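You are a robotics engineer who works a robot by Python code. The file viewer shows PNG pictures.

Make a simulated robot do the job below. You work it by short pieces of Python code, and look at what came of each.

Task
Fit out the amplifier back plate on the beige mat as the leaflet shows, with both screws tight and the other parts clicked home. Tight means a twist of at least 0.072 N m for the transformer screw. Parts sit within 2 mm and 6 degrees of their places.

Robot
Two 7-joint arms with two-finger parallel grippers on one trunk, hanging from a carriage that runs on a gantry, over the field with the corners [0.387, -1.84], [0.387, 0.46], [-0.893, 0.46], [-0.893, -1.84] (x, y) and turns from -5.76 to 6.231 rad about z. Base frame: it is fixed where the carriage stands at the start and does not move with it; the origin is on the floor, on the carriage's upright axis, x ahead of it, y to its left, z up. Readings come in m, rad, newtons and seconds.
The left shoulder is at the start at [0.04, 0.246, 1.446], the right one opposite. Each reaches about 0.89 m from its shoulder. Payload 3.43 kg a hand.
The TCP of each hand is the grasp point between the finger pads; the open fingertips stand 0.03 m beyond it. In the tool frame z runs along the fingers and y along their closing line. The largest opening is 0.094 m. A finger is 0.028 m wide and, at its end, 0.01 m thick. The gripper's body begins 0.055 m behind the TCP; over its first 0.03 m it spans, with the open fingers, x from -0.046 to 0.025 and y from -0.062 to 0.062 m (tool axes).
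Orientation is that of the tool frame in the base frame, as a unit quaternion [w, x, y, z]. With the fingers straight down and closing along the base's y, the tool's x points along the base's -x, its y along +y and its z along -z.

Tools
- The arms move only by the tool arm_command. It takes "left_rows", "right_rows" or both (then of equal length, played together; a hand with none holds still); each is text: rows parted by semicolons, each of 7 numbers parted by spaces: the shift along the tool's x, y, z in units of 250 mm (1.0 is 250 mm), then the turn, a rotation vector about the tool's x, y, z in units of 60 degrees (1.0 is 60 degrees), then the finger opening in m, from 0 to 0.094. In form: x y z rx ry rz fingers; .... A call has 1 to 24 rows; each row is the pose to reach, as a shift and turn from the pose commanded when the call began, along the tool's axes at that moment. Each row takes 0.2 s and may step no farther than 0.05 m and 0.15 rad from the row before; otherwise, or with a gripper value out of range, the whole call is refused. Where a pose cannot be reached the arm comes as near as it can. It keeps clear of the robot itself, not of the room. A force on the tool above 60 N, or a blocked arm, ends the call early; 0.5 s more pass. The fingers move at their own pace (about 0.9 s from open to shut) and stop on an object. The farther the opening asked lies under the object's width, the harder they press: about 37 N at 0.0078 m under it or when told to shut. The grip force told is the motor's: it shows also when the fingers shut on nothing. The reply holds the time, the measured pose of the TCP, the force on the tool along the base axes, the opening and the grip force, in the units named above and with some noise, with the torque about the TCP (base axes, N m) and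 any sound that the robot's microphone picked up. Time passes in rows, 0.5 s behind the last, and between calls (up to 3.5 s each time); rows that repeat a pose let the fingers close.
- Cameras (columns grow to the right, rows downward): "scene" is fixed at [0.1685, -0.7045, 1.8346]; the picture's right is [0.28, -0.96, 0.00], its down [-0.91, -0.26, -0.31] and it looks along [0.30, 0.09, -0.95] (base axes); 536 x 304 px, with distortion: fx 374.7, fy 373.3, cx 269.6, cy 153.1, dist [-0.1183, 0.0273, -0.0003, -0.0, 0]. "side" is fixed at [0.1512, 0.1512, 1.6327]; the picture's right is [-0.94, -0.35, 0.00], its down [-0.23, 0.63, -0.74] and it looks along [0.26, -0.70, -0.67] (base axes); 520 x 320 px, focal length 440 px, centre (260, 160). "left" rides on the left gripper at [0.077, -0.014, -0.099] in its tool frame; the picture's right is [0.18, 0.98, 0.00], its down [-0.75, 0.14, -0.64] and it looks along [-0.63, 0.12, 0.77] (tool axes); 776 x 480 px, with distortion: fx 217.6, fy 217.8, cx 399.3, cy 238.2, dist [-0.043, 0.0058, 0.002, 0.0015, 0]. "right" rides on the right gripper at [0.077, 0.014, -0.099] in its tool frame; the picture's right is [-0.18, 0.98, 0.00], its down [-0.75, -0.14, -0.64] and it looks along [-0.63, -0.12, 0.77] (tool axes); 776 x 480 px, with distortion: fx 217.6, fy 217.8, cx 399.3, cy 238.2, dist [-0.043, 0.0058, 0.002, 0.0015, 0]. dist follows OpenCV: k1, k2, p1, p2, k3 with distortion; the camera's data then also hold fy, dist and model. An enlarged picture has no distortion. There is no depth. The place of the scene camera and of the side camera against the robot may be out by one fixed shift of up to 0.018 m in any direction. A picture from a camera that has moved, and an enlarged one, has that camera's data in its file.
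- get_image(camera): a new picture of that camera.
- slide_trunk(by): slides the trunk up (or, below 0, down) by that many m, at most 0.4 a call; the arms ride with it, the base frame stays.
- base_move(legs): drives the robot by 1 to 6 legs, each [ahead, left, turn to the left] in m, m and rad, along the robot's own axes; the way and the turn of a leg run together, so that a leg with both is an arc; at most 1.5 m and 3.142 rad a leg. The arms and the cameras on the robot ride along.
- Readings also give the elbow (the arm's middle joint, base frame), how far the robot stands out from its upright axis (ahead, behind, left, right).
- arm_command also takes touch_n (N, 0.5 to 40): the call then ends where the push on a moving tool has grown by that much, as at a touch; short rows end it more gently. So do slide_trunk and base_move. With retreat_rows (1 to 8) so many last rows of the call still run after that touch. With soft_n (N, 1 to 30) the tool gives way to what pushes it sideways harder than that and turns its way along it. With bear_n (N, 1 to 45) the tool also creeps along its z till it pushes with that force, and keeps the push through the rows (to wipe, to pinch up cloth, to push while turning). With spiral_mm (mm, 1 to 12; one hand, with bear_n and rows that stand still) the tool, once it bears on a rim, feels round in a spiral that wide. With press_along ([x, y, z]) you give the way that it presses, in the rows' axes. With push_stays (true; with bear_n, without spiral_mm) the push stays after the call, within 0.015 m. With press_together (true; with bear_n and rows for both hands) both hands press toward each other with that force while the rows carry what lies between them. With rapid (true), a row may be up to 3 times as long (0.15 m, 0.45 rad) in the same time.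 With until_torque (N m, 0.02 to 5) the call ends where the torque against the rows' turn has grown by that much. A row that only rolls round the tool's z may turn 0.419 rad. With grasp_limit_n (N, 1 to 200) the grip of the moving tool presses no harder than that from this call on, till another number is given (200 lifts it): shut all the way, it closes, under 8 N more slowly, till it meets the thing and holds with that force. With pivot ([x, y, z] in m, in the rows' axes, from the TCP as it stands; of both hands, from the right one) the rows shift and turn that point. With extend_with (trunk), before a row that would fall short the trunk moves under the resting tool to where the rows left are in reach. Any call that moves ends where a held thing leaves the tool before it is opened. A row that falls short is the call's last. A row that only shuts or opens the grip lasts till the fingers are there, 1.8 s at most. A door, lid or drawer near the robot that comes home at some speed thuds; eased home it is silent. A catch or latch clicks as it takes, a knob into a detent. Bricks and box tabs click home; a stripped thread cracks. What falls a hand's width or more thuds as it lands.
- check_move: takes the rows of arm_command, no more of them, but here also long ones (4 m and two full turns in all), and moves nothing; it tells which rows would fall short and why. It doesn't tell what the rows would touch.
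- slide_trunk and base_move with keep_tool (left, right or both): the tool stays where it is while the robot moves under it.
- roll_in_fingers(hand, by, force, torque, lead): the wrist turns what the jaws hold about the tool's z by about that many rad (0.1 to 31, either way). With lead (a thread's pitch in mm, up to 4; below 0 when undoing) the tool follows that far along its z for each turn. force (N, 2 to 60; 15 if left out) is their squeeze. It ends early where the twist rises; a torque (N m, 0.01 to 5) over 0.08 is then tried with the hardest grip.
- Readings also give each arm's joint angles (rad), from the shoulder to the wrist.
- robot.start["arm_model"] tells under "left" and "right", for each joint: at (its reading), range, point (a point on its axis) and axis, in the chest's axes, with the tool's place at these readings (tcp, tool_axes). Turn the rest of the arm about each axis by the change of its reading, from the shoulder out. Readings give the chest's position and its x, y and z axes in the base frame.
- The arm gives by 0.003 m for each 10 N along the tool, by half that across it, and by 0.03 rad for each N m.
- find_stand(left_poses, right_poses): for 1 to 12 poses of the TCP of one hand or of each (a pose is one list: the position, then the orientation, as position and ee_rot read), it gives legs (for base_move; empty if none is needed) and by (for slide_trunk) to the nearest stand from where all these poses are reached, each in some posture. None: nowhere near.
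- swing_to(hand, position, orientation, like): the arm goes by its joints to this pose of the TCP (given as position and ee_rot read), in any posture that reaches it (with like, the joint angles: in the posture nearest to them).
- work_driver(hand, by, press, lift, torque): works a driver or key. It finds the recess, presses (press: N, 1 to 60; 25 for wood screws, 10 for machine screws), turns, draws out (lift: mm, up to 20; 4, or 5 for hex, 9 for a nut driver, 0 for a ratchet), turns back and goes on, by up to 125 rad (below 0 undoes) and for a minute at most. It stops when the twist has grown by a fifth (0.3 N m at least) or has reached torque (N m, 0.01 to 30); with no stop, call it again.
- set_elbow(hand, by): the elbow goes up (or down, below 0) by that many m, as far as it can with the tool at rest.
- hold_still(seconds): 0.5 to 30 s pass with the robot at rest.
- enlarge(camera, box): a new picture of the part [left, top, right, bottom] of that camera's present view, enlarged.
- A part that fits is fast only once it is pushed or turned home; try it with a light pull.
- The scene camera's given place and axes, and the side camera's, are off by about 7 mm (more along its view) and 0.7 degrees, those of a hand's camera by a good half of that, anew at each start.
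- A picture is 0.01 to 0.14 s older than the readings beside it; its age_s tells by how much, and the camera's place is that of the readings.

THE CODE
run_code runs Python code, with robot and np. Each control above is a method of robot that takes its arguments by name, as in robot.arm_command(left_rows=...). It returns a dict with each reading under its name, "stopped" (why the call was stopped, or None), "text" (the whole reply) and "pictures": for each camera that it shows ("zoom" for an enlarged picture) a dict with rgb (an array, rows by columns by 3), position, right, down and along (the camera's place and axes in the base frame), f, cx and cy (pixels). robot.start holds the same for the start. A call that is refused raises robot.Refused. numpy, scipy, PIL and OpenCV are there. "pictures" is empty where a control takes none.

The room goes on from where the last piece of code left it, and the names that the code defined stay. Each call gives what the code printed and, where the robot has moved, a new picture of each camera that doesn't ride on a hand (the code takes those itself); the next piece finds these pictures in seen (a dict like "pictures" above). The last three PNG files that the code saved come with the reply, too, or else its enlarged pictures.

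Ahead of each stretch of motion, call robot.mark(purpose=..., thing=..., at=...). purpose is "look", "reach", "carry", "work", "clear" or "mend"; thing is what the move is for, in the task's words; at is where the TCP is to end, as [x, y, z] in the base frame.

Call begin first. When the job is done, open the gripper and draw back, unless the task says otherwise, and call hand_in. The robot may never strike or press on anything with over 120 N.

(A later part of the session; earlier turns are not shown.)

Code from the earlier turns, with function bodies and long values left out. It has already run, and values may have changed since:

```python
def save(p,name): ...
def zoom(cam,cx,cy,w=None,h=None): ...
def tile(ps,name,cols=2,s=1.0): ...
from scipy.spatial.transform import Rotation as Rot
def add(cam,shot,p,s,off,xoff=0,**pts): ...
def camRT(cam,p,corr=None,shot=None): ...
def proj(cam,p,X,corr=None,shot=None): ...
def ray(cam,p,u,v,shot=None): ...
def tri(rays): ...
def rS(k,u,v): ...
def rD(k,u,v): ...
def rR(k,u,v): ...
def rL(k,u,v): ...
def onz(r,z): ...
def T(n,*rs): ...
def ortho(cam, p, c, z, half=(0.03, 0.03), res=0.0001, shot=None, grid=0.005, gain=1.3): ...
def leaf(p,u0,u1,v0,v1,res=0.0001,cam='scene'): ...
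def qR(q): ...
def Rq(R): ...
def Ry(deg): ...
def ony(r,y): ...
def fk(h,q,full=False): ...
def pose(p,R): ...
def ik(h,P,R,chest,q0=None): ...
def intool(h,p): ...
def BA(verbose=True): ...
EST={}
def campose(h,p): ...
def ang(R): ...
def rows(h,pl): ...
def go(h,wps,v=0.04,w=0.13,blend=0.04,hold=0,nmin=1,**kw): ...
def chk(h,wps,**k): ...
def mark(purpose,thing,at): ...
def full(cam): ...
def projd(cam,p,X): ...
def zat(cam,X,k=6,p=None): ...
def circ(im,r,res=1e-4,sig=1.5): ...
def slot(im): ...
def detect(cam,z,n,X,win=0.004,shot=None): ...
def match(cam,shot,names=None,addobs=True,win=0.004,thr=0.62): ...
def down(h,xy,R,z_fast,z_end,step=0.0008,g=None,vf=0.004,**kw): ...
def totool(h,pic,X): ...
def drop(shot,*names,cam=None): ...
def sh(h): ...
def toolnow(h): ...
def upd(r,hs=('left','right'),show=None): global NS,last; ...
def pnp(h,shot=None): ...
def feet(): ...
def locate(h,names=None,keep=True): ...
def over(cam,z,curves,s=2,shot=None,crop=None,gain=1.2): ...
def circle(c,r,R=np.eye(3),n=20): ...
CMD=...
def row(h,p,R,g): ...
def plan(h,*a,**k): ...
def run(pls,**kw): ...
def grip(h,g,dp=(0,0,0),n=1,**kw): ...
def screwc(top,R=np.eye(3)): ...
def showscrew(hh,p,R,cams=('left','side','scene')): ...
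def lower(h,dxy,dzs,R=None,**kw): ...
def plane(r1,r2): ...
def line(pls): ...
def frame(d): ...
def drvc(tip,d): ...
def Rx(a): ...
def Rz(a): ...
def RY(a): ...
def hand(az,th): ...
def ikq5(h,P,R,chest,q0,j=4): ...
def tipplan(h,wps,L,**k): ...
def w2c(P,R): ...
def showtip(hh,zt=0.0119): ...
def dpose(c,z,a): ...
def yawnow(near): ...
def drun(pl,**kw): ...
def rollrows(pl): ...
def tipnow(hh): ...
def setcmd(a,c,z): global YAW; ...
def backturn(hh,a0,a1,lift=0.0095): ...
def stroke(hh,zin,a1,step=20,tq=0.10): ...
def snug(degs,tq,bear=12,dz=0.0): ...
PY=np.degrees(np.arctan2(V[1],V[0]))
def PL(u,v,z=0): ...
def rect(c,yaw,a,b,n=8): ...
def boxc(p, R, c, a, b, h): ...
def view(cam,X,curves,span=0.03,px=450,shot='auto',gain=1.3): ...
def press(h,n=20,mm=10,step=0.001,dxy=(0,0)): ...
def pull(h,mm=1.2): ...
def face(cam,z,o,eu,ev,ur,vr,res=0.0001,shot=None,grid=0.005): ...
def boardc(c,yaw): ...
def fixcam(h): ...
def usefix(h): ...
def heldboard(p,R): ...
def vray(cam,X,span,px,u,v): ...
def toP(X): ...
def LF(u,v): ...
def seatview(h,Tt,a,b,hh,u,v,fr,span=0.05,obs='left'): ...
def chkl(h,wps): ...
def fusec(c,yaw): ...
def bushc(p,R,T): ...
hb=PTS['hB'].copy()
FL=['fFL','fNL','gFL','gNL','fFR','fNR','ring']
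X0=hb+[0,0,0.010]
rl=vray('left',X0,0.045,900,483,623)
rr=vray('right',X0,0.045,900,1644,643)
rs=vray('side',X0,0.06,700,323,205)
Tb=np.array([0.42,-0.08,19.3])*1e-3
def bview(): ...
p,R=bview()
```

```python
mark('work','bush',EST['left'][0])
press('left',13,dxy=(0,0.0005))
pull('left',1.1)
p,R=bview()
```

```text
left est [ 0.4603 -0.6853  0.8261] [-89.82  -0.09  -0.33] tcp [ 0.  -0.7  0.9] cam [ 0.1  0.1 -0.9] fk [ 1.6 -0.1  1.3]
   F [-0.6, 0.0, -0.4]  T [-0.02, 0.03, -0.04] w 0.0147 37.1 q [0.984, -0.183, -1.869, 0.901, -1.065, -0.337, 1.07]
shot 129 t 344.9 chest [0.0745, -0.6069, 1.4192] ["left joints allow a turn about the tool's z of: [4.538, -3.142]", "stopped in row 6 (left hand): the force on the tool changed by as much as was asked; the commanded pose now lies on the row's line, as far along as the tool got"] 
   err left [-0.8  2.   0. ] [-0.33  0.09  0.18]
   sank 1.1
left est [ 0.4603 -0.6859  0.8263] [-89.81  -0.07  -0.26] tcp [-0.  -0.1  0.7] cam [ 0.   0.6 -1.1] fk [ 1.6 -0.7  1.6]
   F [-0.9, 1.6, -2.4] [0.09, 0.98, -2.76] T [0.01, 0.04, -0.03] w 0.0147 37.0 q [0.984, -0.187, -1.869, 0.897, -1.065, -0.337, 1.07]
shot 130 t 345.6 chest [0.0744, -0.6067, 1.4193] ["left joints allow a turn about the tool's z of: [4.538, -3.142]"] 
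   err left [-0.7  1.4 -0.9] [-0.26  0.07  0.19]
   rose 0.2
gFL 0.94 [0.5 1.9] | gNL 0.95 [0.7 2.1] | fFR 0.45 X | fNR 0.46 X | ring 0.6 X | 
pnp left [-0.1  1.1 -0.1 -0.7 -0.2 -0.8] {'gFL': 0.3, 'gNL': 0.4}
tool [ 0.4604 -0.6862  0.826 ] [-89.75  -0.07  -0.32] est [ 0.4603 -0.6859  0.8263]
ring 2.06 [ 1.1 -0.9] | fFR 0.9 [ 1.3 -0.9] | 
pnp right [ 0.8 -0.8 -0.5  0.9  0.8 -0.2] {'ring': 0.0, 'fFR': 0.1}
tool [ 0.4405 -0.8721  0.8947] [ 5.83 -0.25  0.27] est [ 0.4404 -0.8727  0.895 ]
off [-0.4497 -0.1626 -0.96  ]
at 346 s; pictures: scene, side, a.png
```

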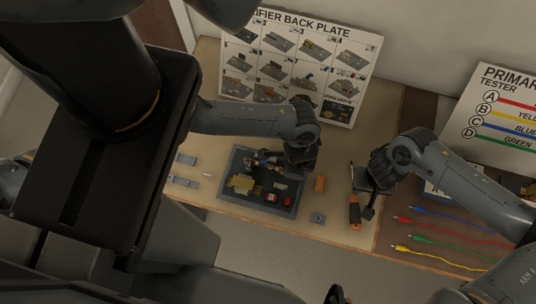

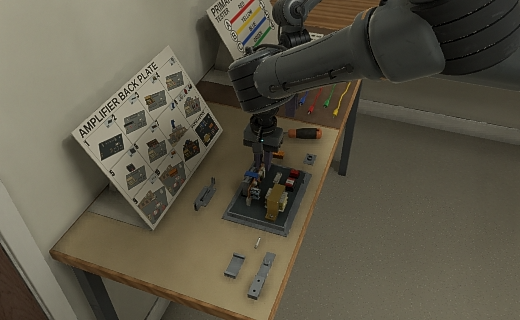

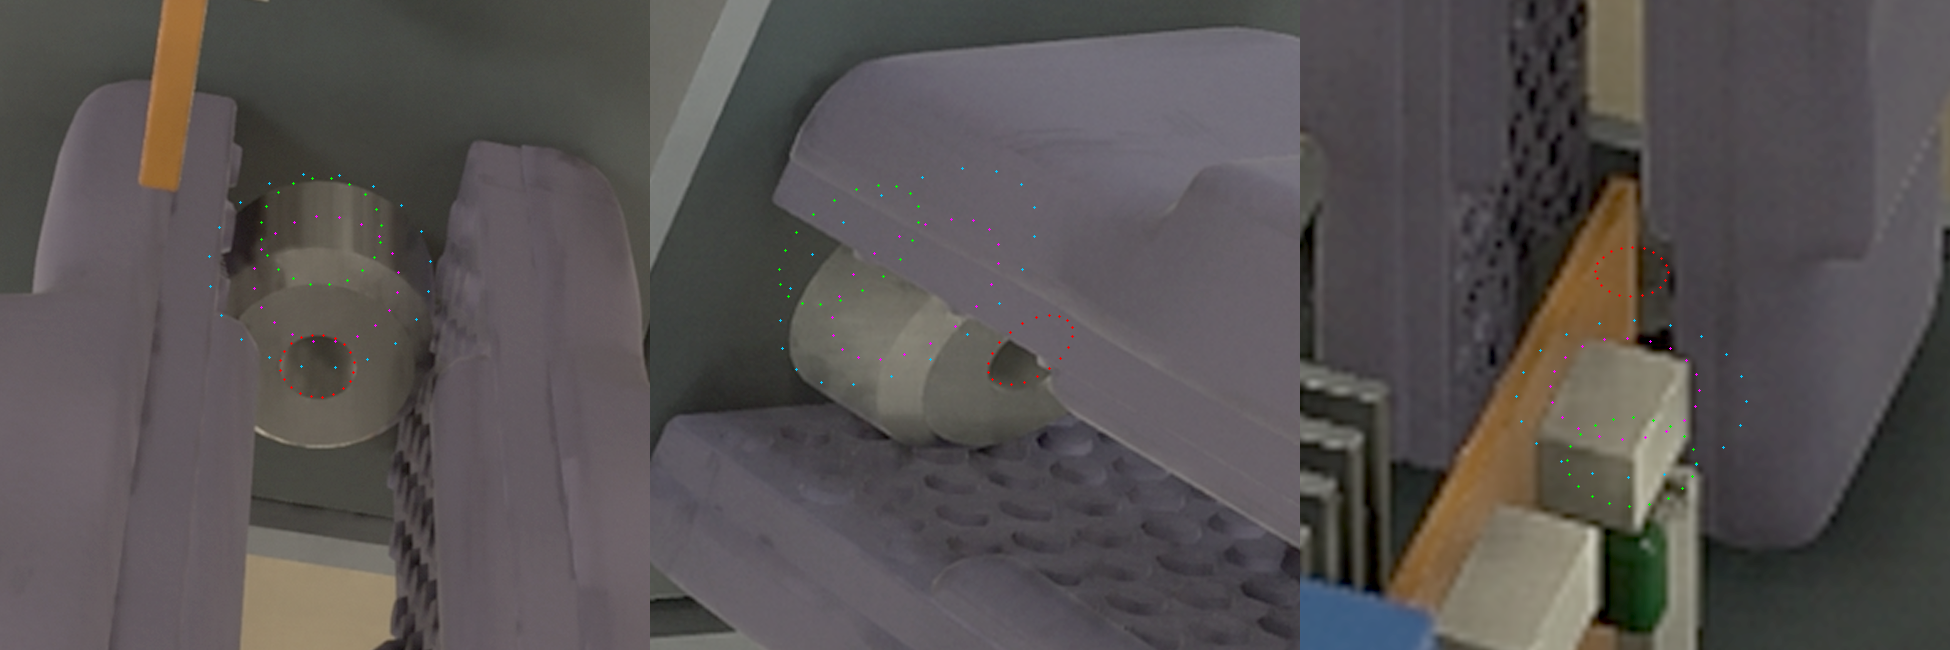

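```python
def holder(zt=9.0,vo=5.0):
    return [rect(PL(52,-5,3),PY,0.0135,0.039),np.concatenate([np.array([PL(52+s*u,-5+t*vo,zt) for u in np.linspace(9.5,15.5,5)]) for s in(1,-1) for t in(1,-1)]),
            np.concatenate([np.array([PL(52+s*18,-5+v,zt) for v in np.linspace(-3,3,5)]) for s in(1,-1)])]
XH=PL(52,-5,5)
tile([view(c,XH,holder(),sp,800,gain=1.5) for c,sp in(('right',0.06),('side',0.045),('left',0.06),('scene',0.05))],'a.png',2)
```

```text
at 346 s; pictures: a.png
```

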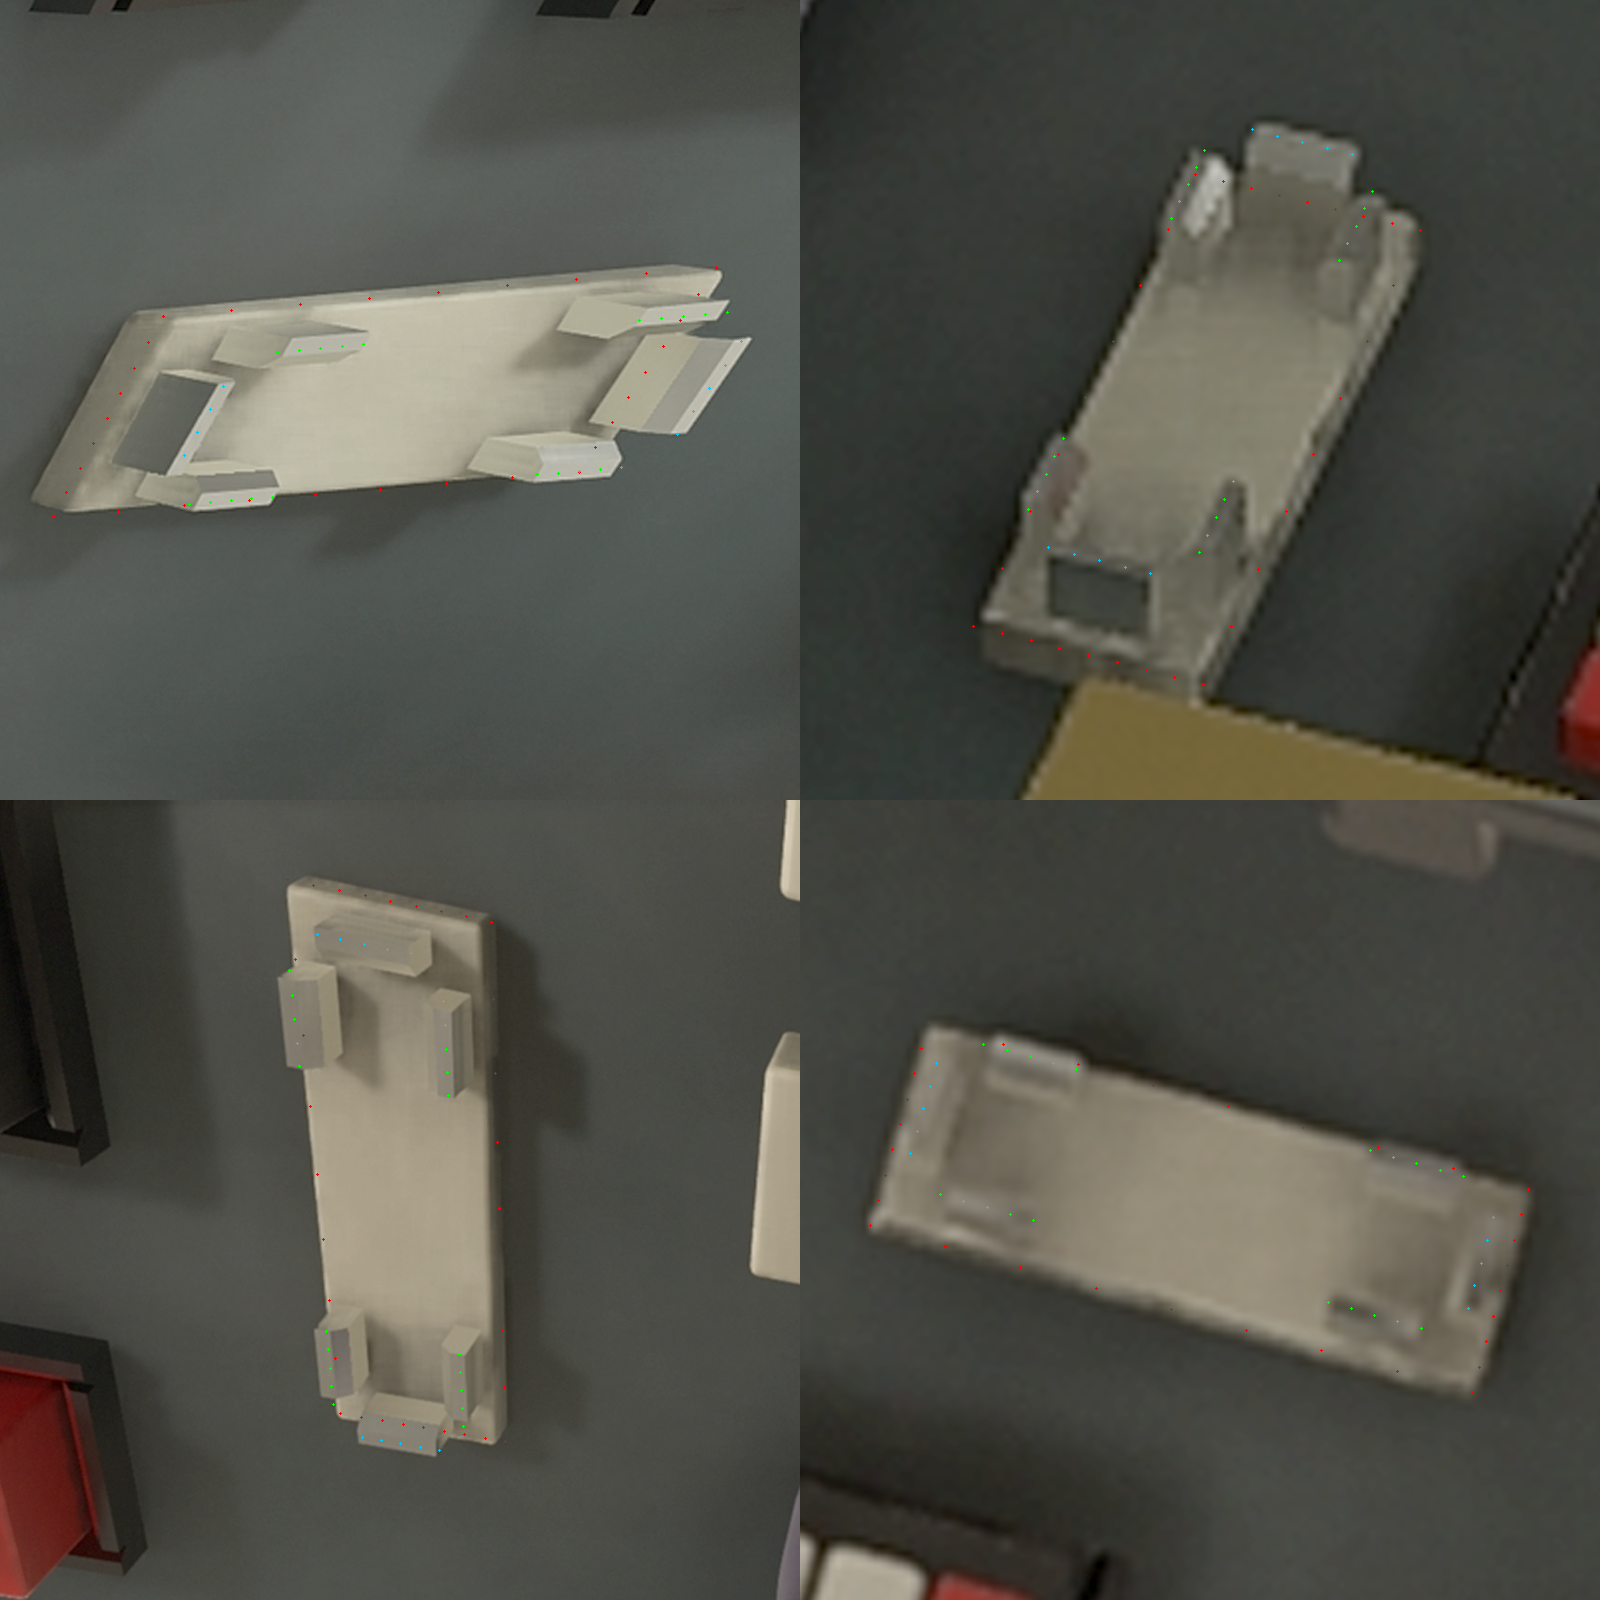

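```python
p0=CMD['left'][0]
mark('clear','bush',p0+[0,0,0.04])
grip('left',0.022,dp=(0,0.0005,0.0),n=1)
FU=np.array([0.3887,-0.4484,0.7832]); FUY=1.0; Rf=Ry(-90+FUY); tf=np.array([FU[0],FU[1],0.8117])
mark('reach','fuse',tf)
p0=CMD['left'][0]
wps=[(p0+[0,0,0.04],None,None),(np.array([0.455,-0.675,0.898]),None,None),(np.array([0.393,-0.47,0.898]),Rf,0.02),(tf+[0,0,0.045],Rf,0.02),(tf+[0,0,0.011],Rf,0.02)]
chk('left',wps,v=0.035,blend=0.025)
go('left',wps,v=0.035,blend=0.025,hold=1)
p,R=locate('left',['fNL','fFL'],keep=False); print((p-tf)*1e3)
tile([view(c,FU,fusec(FU,FUY),0.06,650) for c in('left','side','scene')],'a.png',3)
locate('right',['ring','fFR'],keep=False)
cur=[circle(hb,0.008),circle(hb+[0,0,0.011],0.0025)]
tile([view(c,hb+[0,0,0.005],cur,0.04,650,gain=1.5) for c in('right','side','scene')],'b.png',3)
```

```text
left est [ 0.4596 -0.6857  0.8278] [-89.8   -0.09  -0.27] tcp [-0.5 -0.4  0.8] cam [-0.2 -0.1 -0. ] fk [ 1.8 -0.4  1.1]
   F [0.2, 0.2, 0.3]  T [-0.04, -0.01, -0.04] w 0.0218 0.1 q [0.986, -0.182, -1.868, 0.908, -1.068, -0.34, 1.075]
shot 131 t 346.7 chest [0.0745, -0.6069, 1.4193] ["left joints allow a turn about the tool's z of: [4.538, -3.142]"] 
   err left [-1.5  1.1  0.6] [-0.27  0.09  0.2 ]
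12 every row is in reach
left est [ 0.387  -0.4461  0.8213] [-88.83   0.01  -0.29] tcp [ 1.7  0.3 -0.1] cam [ 0.7 -1.5 -0.1] fk [0.2 0.1 1.4]
   F [-1.3, 0.3, -0.3]  T [-0.02, 0.01, 0.03] w 0.0218 0.1 q [0.963, 0.567, -1.899, 1.663, -0.923, -0.557, 0.997]
shot 132 t 349.7 chest [0.0724, -0.6059, 1.4199] ["left joints allow a turn about the tool's z of: [4.363, -5.411]"] 
   err left [-1.7  2.3 -1.4] [-0.29 -0.01  0.17]
fNL 0.94 [ 0.1 -0.5] | fFL 0.89 [-0.3 -0.5] | 
pnp left [ 0.1 -0.3 -0.7  0.2  0.2  0. ] {'fNL': 0.1, 'fFL': 0.1}
tool [ 0.3876 -0.4468  0.8215] [-88.79   0.03  -0.27] est [ 0.387  -0.4461  0.8213]
[-1.0622  1.6074  9.7952]
ring 2.11 [ 1.2 -0.9] | fFR 0.91 [ 1.3 -0.9] | 
pnp right [ 0.7 -0.8 -0.6  1.   0.7 -0.1] {'ring': 0.0, 'fFR': 0.1}
tool [ 0.4406 -0.8723  0.8947] [ 5.83 -0.24  0.26] est [ 0.4395 -0.8722  0.8947]
at 350 s; pictures: scene, side, a.png, b.png
```

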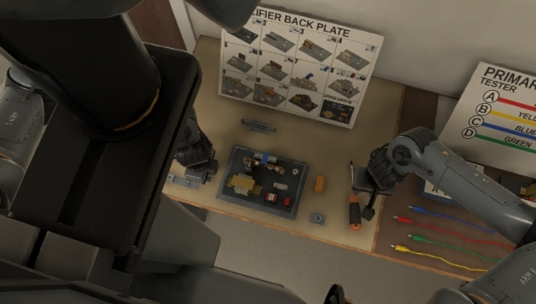

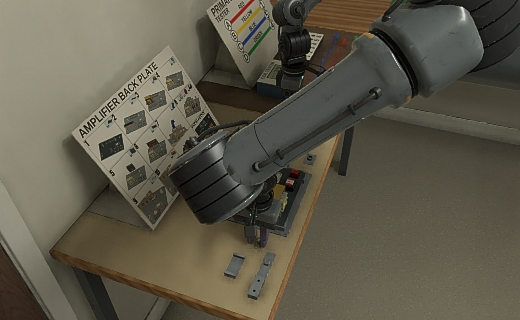

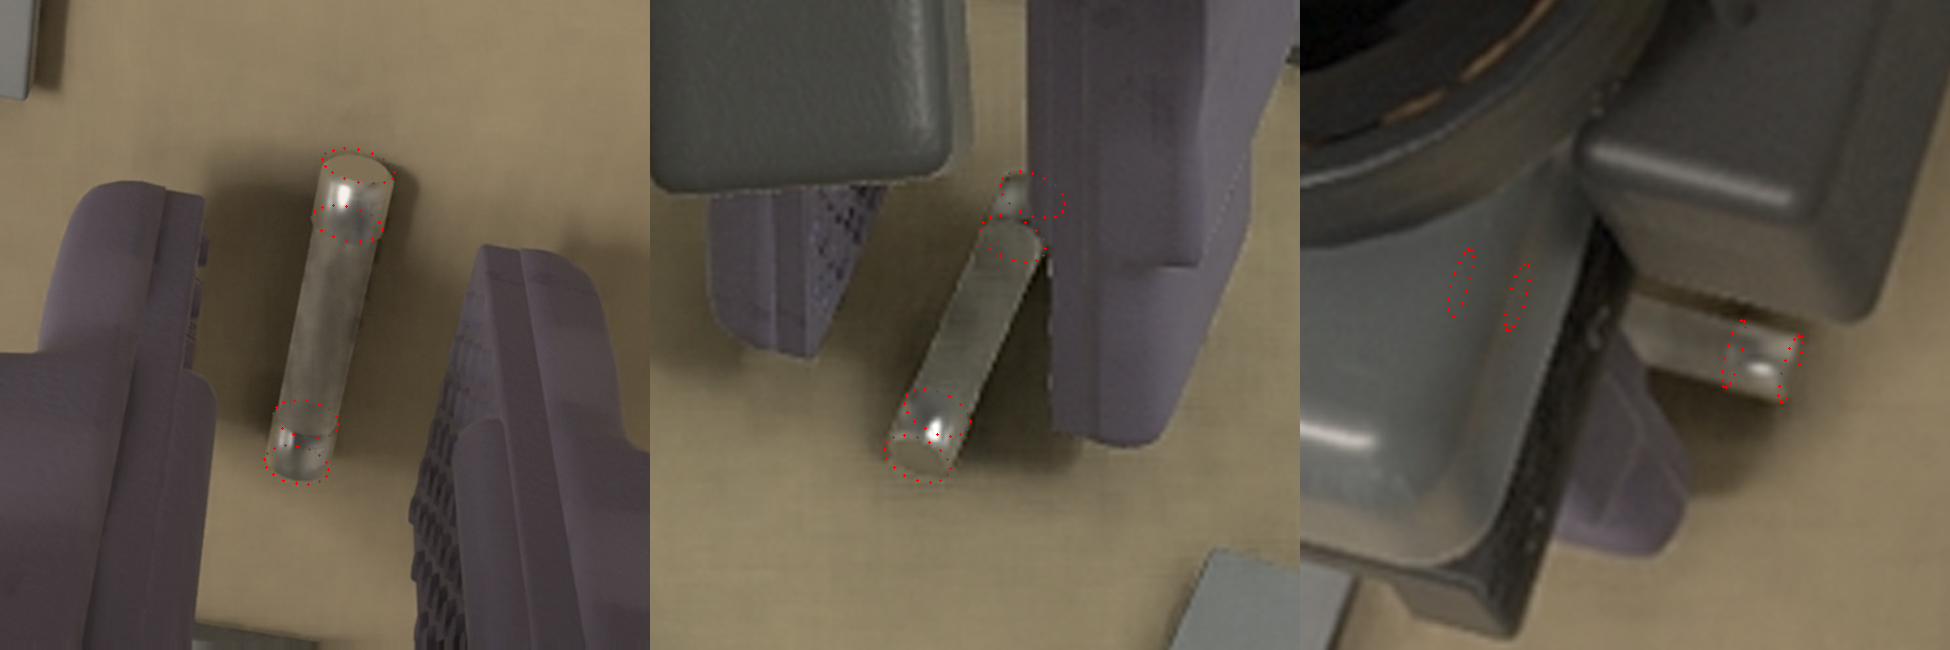

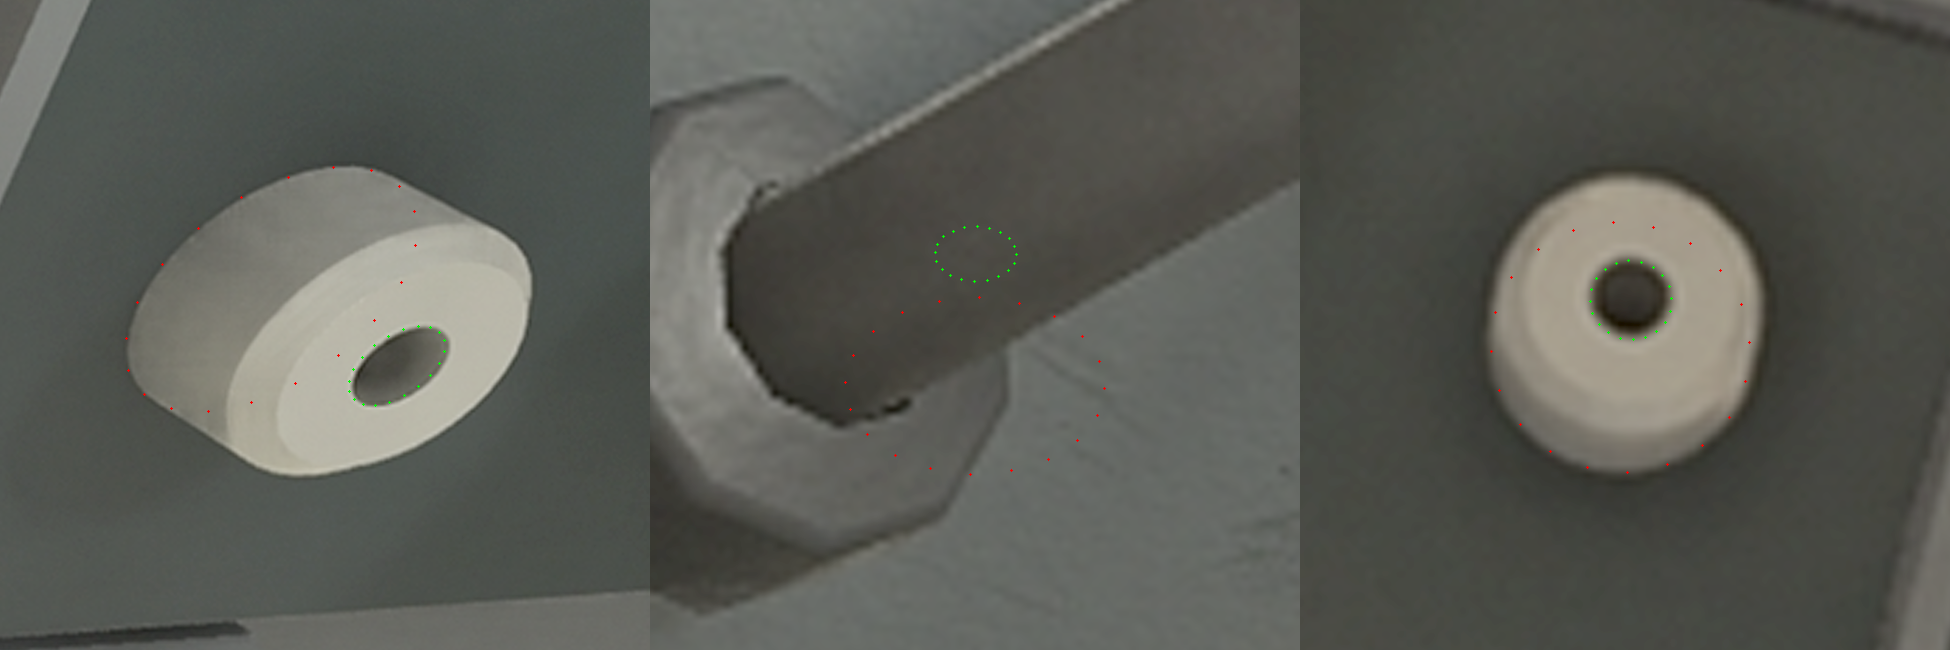

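```python
lower('left',(0.0006,-0.0014),[0.004,0.007,0.009,0.0104],touch_n=2.5)
p,R=locate('left',['fNL','fFL'],keep=False); print((p-tf)*1e3, R.T@(FU-p)*1e3)
def tips(p,R,w): return [np.concatenate([p+np.array([[x,s*w/2,0.0302] for x in np.linspace(-0.014,0.014,8)])@R.T for s in(1,-1)])]
tile([view(c,FU,fusec(FU,FUY)+tips(p,R,0.0218),0.05,800) for c in('left','side')],'a.png',2)
```

```text
left est [ 0.3873 -0.4495  0.8102] [-88.77   0.01  -0.27] tcp [ 0.6 -0.3  1.3] cam [ 0.9 -1.1 -0.3] fk [0.5 0.3 0.9]
   F [-0.5, 0.2, 0.1]  T [-0.02, 0.01, -0.02] w 0.0218 0.0 q [0.944, 0.546, -1.902, 1.621, -0.899, -0.555, 0.976]
shot 133 t 351.0 chest [0.0724, -0.6059, 1.4198] ["left joints allow a turn about the tool's z of: [4.363, -5.236]"] 
   err left [-2.   0.3 -2.1] [-0.27 -0.01  0.23]
fNL 0.94 [ 0.3 -0.2] | fFL 0.89 [-0.5  0.3] | 
pnp left [-0.1 -0.1 -0.7 -0.2  0.2  1.8] {'fNL': 0.2, 'fFL': 0.2}
tool [ 0.3881 -0.4501  0.8104] [-88.77   0.05  -0.26] est [ 0.3873 -0.4495  0.8102]
[-0.6273 -1.709  -1.2562] [ 1.8206  0.6432 27.2362]
at 351 s; pictures: scene, side, a.png
```

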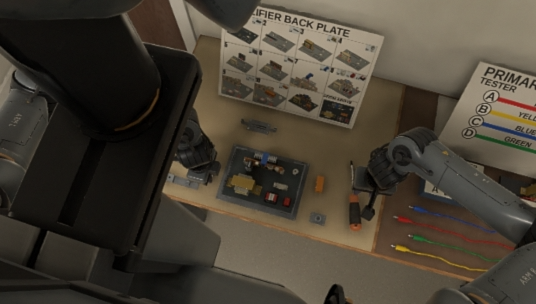

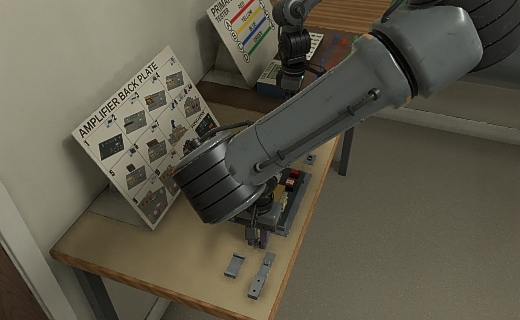

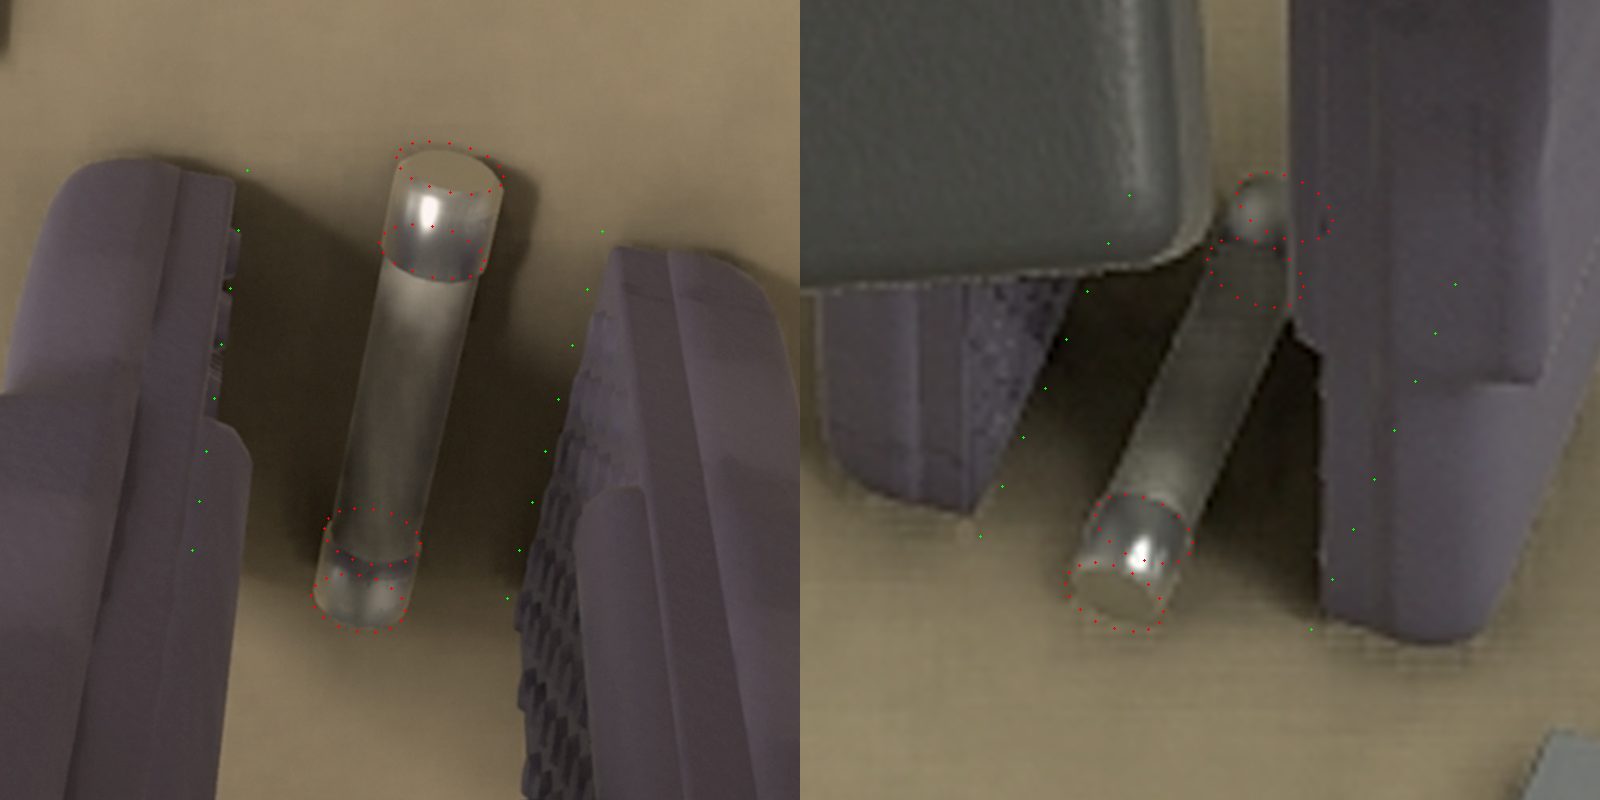

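```python
grip('left',0.0,dp=(0.0004,0.0011,0.0008),grasp_limit_n=15)
p,R=locate('left',['fNL','fFL'],keep=False); print((p-tf)*1e3, R.T@(FU-p)*1e3)
Tf=R.T@(FU+[0,-0.0002,0]-p); Tf[1]=0
def fuset(p,R,T):
    Rc=Rot.from_euler('y',90,degrees=True).as_matrix()
    return [np.concatenate([p+circle(T+[s,0,0],0.0032,Rc,16)@R.T for s in(-0.0158,-0.0104,0.0104,0.0158)])]
tile([view(c,FU,fuset(p,R,Tf),0.05,800) for c in('left','side')],'a.png',2)
```

```text
left est [ 0.3882 -0.448   0.811 ] [-88.82   0.03  -0.31] tcp [ 0.8 -0.7 -0.7] cam [ 1.5 -0.5  0.9] fk [0.1 0.5 1.2]
   F [-0.2, 0.3, -0.4]  T [0.0, -0.02, 0.03] w 0.0053 11.8 q [0.946, 0.552, -1.901, 1.625, -0.899, -0.553, 0.972]
shot 134 t 352.1 chest [0.0724, -0.6059, 1.4198] ["left joints allow a turn about the tool's z of: [4.363, -5.236]"] 
   err left [-1.5  0.7 -2.1] [-0.31 -0.03  0.18]
fNL 0.94 [ 0.5 -0.7] | fFL 0.9 [ 1.5 -0.5] | 
pnp left [-0.7 -0.5  0.6  0.3 -0.6  0.8] {'fNL': 0.1, 'fFL': 0.1}
tool [ 0.389  -0.4486  0.8111] [-88.8    0.05  -0.31] est [ 0.3882 -0.448   0.811 ]
[ 0.3441 -0.1627 -0.5904] [ 0.3222 -0.3596 27.9081]
at 352 s; pictures: scene, side, a.png
```

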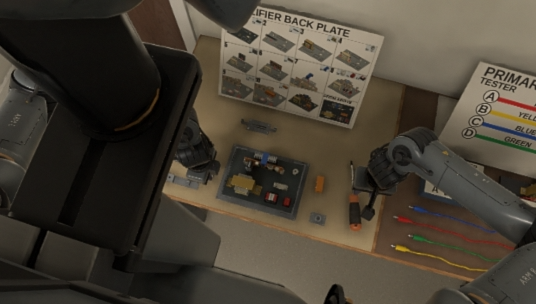

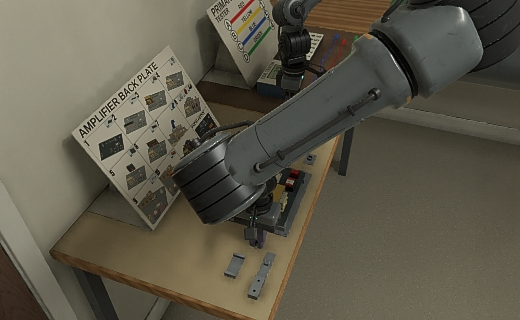

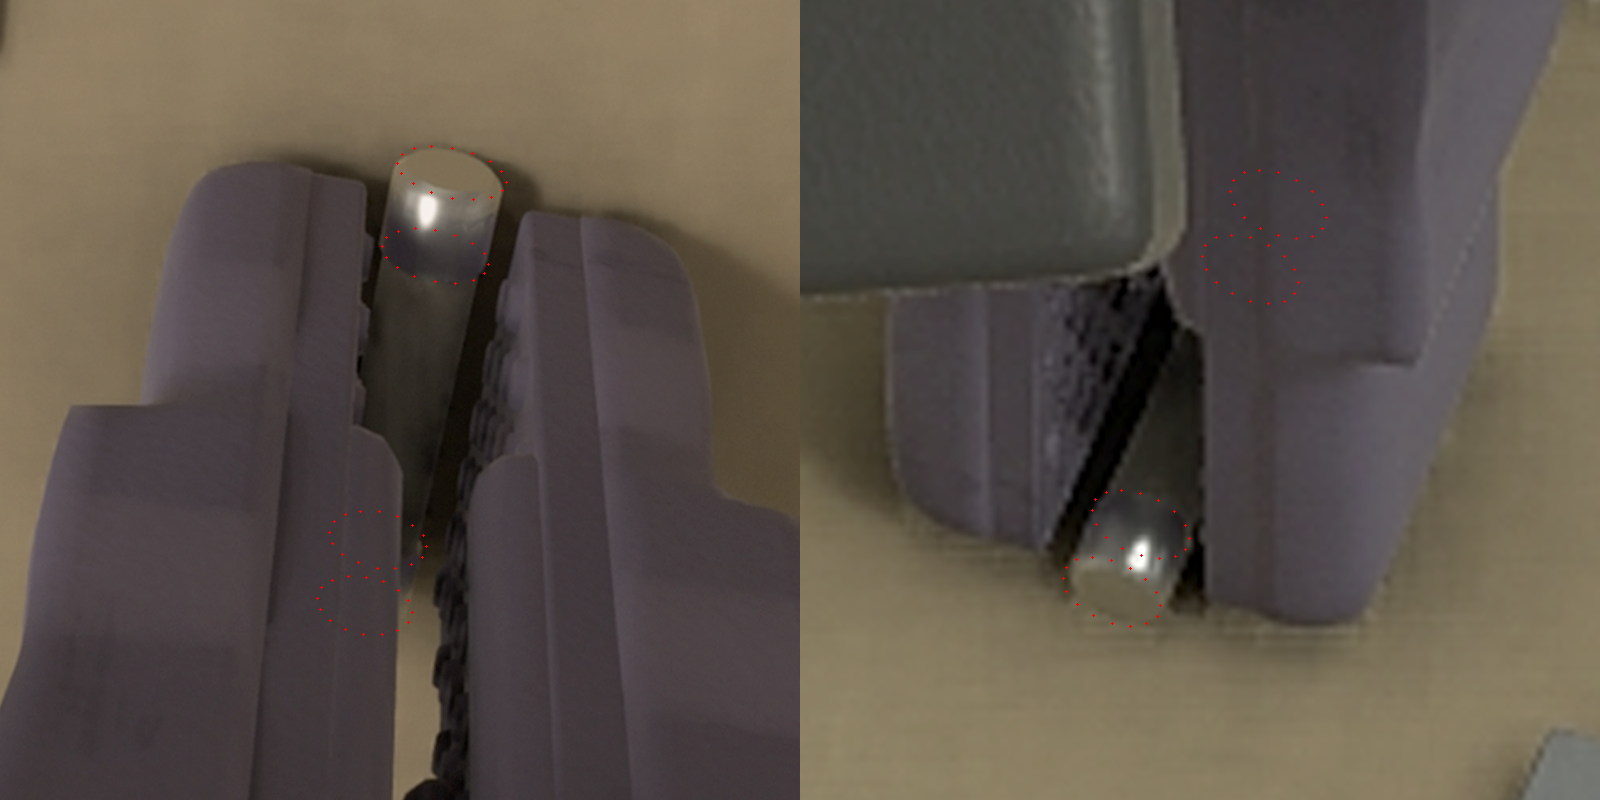

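```python
r=robot.get_image(camera='left'); print({k:v for k,v in r.items() if 'grip' in k or k=='time'}, r['pictures']['left'].get('age_s'))
p,R=locate('left',['fNL','fFL'],keep=False)
tile([view(c,FU,fuset(p,R,Tf),0.05,800,gain=1.7) for c in('left','side')],'a.png',2)
```

```text
{} 0.048
fNL 0.94 [ 0.5 -0.7] | fFL 0.9 [ 1.5 -0.5] | 
pnp left [-0.7 -0.5  0.6  0.3 -0.6  0.8] {'fNL': 0.1, 'fFL': 0.1}
tool [ 0.389  -0.4486  0.8111] [-88.8    0.05  -0.31] est [ 0.3882 -0.448   0.811 ]
at 352 s; pictures: a.png
```

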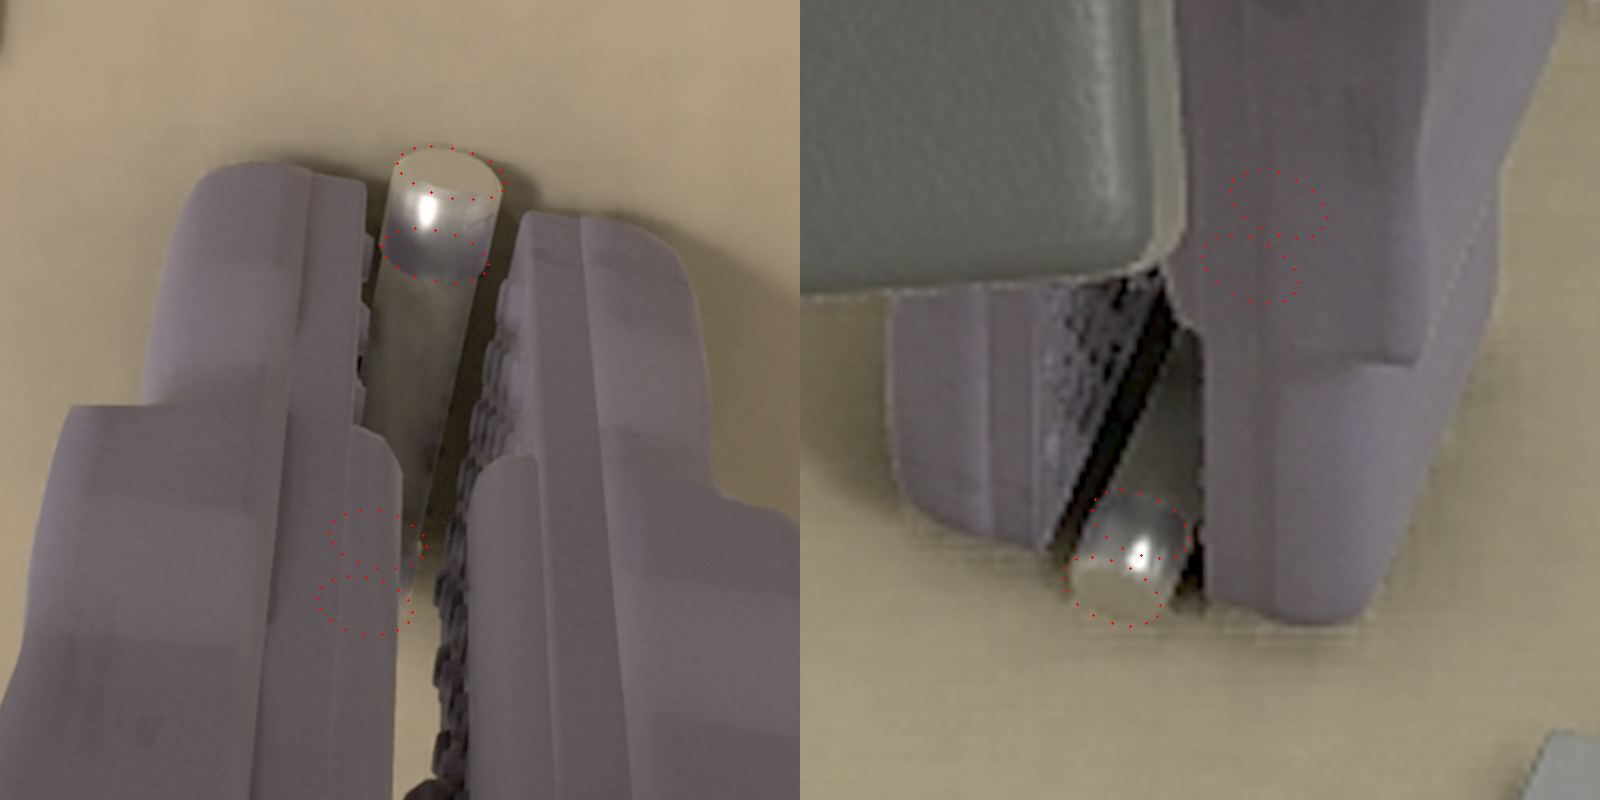

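```python
Rh=Ry(-90+PY); fseat=PL(52,-5,6.2); rel=PL(52,-5,9.2+30.2)
mark('carry','fuse',rel)
p0=CMD['left'][0]
run({'left':[(p0+[0,0,dz],CMD['left'][1],0.0) for dz in(0.003,0.014,0.03)]})
p,R=locate('left',['fNL','fFL'],keep=False)
tile([view(c,p+R@Tf,fuset(p,R,Tf),0.05,800,gain=1.7) for c in('left','side')],'a.png',2)
```

```text
left est [ 0.3867 -0.4476  0.8424] [-88.81   0.08  -0.25] tcp [ 1.2 -0.3  0.3] cam [ 0.3  0.3 -0.4] fk [0.2 0.1 1.3]
   F [-0.4, -0.4, 0.1]  T [0.02, 0.03, 0.01] w 0.0054 16.4 q [1.004, 0.586, -1.897, 1.735, -0.976, -0.56, 1.058]
shot 135 t 353.3 chest [0.0725, -0.6069, 1.4186] ["left joints allow a turn about the tool's z of: [4.363, -5.585]"] 
   err left [-3.   1.1 -0.7] [-0.25 -0.08  0.19]
fNL 0.94 [0.2 0.8] | fFL 0.89 [-0.6  0.9] | 
pnp left [-0.1  0.6 -0.4 -0.5  0.   0.3] {'fNL': 0.0, 'fFL': 0.1}
tool [ 0.387  -0.4475  0.8427] [-88.74   0.07  -0.31] est [ 0.3867 -0.4476  0.8424]
at 353 s; pictures: scene, side, a.png
```

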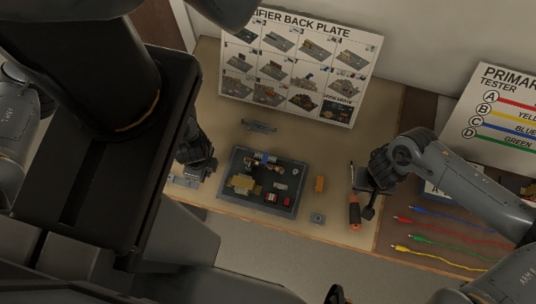

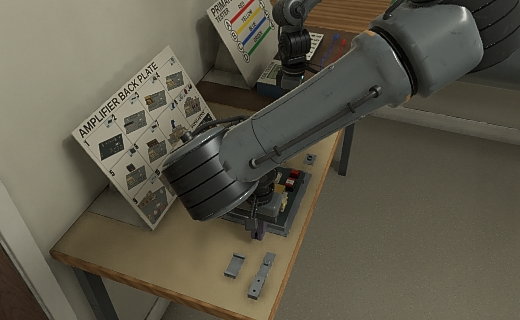

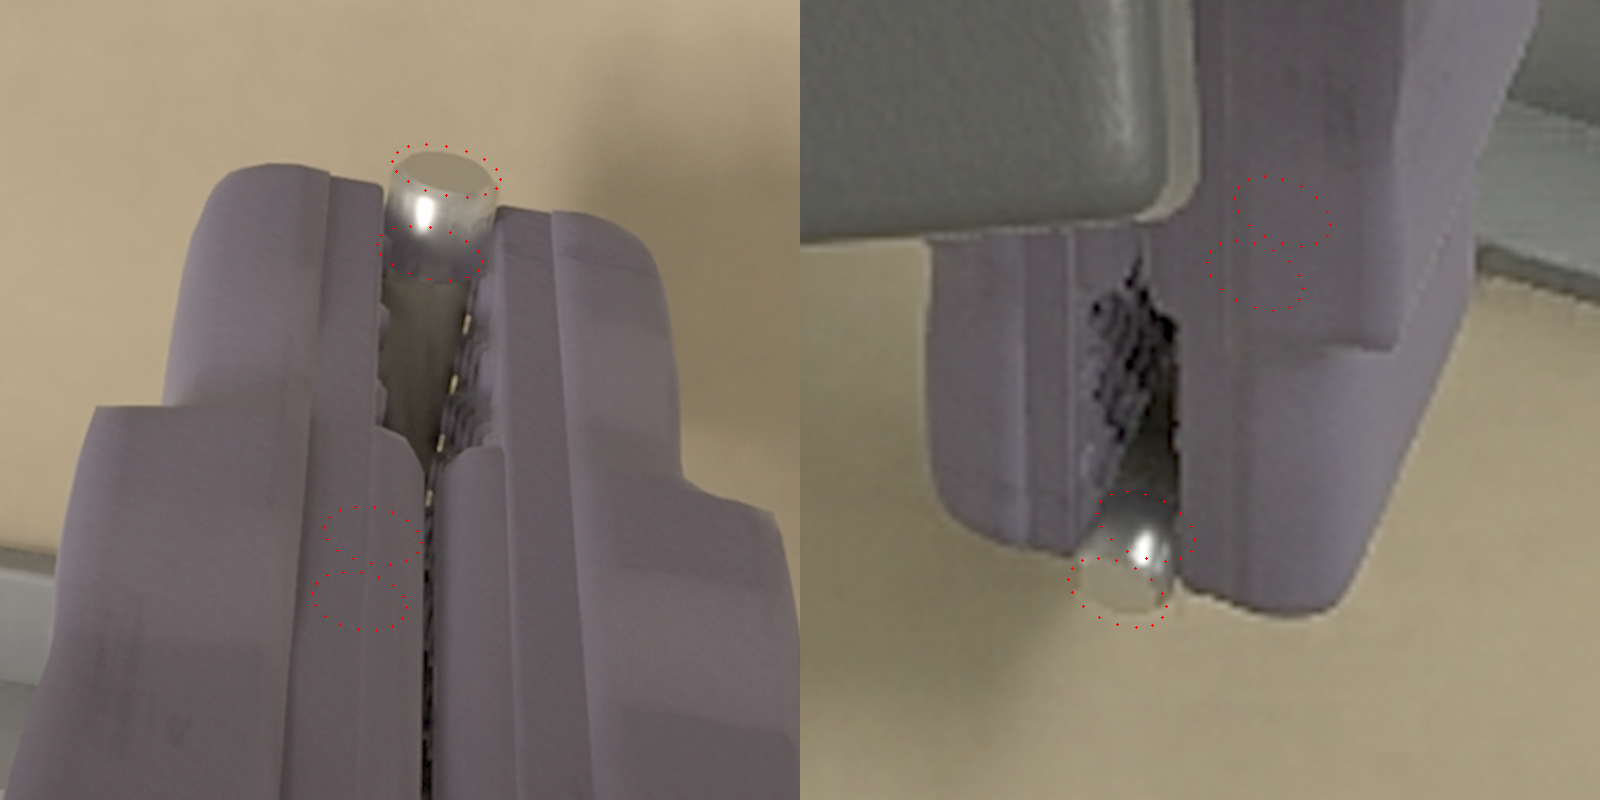

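```python
p0=CMD['left'][0]; hv=rel+[0.0005,-0.001,0.009]
wps=[(p0+[0,-0.003,0.03],None,None),(np.array([0.393,-0.49,0.898]),None,None),(np.array([0.409,-0.65,0.898]),Rh,None),(hv+[0,0,0.025],Rh,None),(hv,Rh,None)]
chk('left',wps,v=0.03,blend=0.02)
go('left',wps,v=0.03,blend=0.02,hold=1)
FL=['gFL','gNL','ring','fNR','fFR']
def fview(T=None):
    p,R=locate('left',FL,keep=False); locate('right',['ring','fFR'],keep=False)
    print('fuse off u,v,z',toP(p+R@Tf)-[52,-5,6.2],'tips z',toP(p+R@[0,0,0.0302])[2])
    cur=(fuset(p,R,Tf) if T is None else fuset(fseat,Rh,np.zeros(3)))+holder()
    tile([view(c,PL(52,-5,10),cur,sp,650,gain=1.6) for c,sp in(('left',0.055),('right',0.07),('side',0.05))],'a.png',3)
    return p,R
p,R=fview()
```

```text
11 every row is in reach
left est [ 0.4086 -0.6585  0.8449] [-89.75  -0.09  -0.33] tcp [1.6 0.6 0.8] cam [0.2 0.2 0.4] fk [-0.5 -0.3  0.6]
   F [-1.0, 0.2, -0.1]  T [-0.01, -0.02, -0.02] w 0.0054 16.5 q [0.986, -0.023, -1.848, 1.264, -1.131, -0.476, 1.25]
shot 136 t 356.1 chest [0.0724, -0.6069, 1.4184] ["left joints allow a turn about the tool's z of: [4.712, -4.363]"] 
   err left [-1.7  0.2  0.7] [-0.33  0.09  0.18]
gFL 0.94 [-0.3 -0.5] | gNL 0.94 [-0.3 -0.6] | ring 0.27 X | fNR 0.95 [-0.3 -0.3] | fFR 0.85 [-4.7  4. ] | 
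pnp left [ 0.9  1.9 -3.5  1.5  4.2 22.4] {'gFL': 3.6, 'gNL': 1.6, 'fNR': 2.9, 'fFR': 1.4}
tool [ 0.41  -0.657  0.849] [-90.56   0.92  -0.02] est [ 0.4086 -0.6585  0.8449]
ring 2.12 [ 1.  -0.9] | fFR 0.9 [ 1.2 -0.8] | 
pnp right [ 0.8 -0.8 -0.4  1.   0.4  0. ] {'ring': 0.1, 'fFR': 0.1}
tool [ 0.4406 -0.8723  0.8947] [ 5.81 -0.24  0.25] est [ 0.4402 -0.8731  0.8948]
fuse off u,v,z [-0.8  0.7 19.1] tips z 23.0
at 356 s; pictures: scene, side, a.png
```

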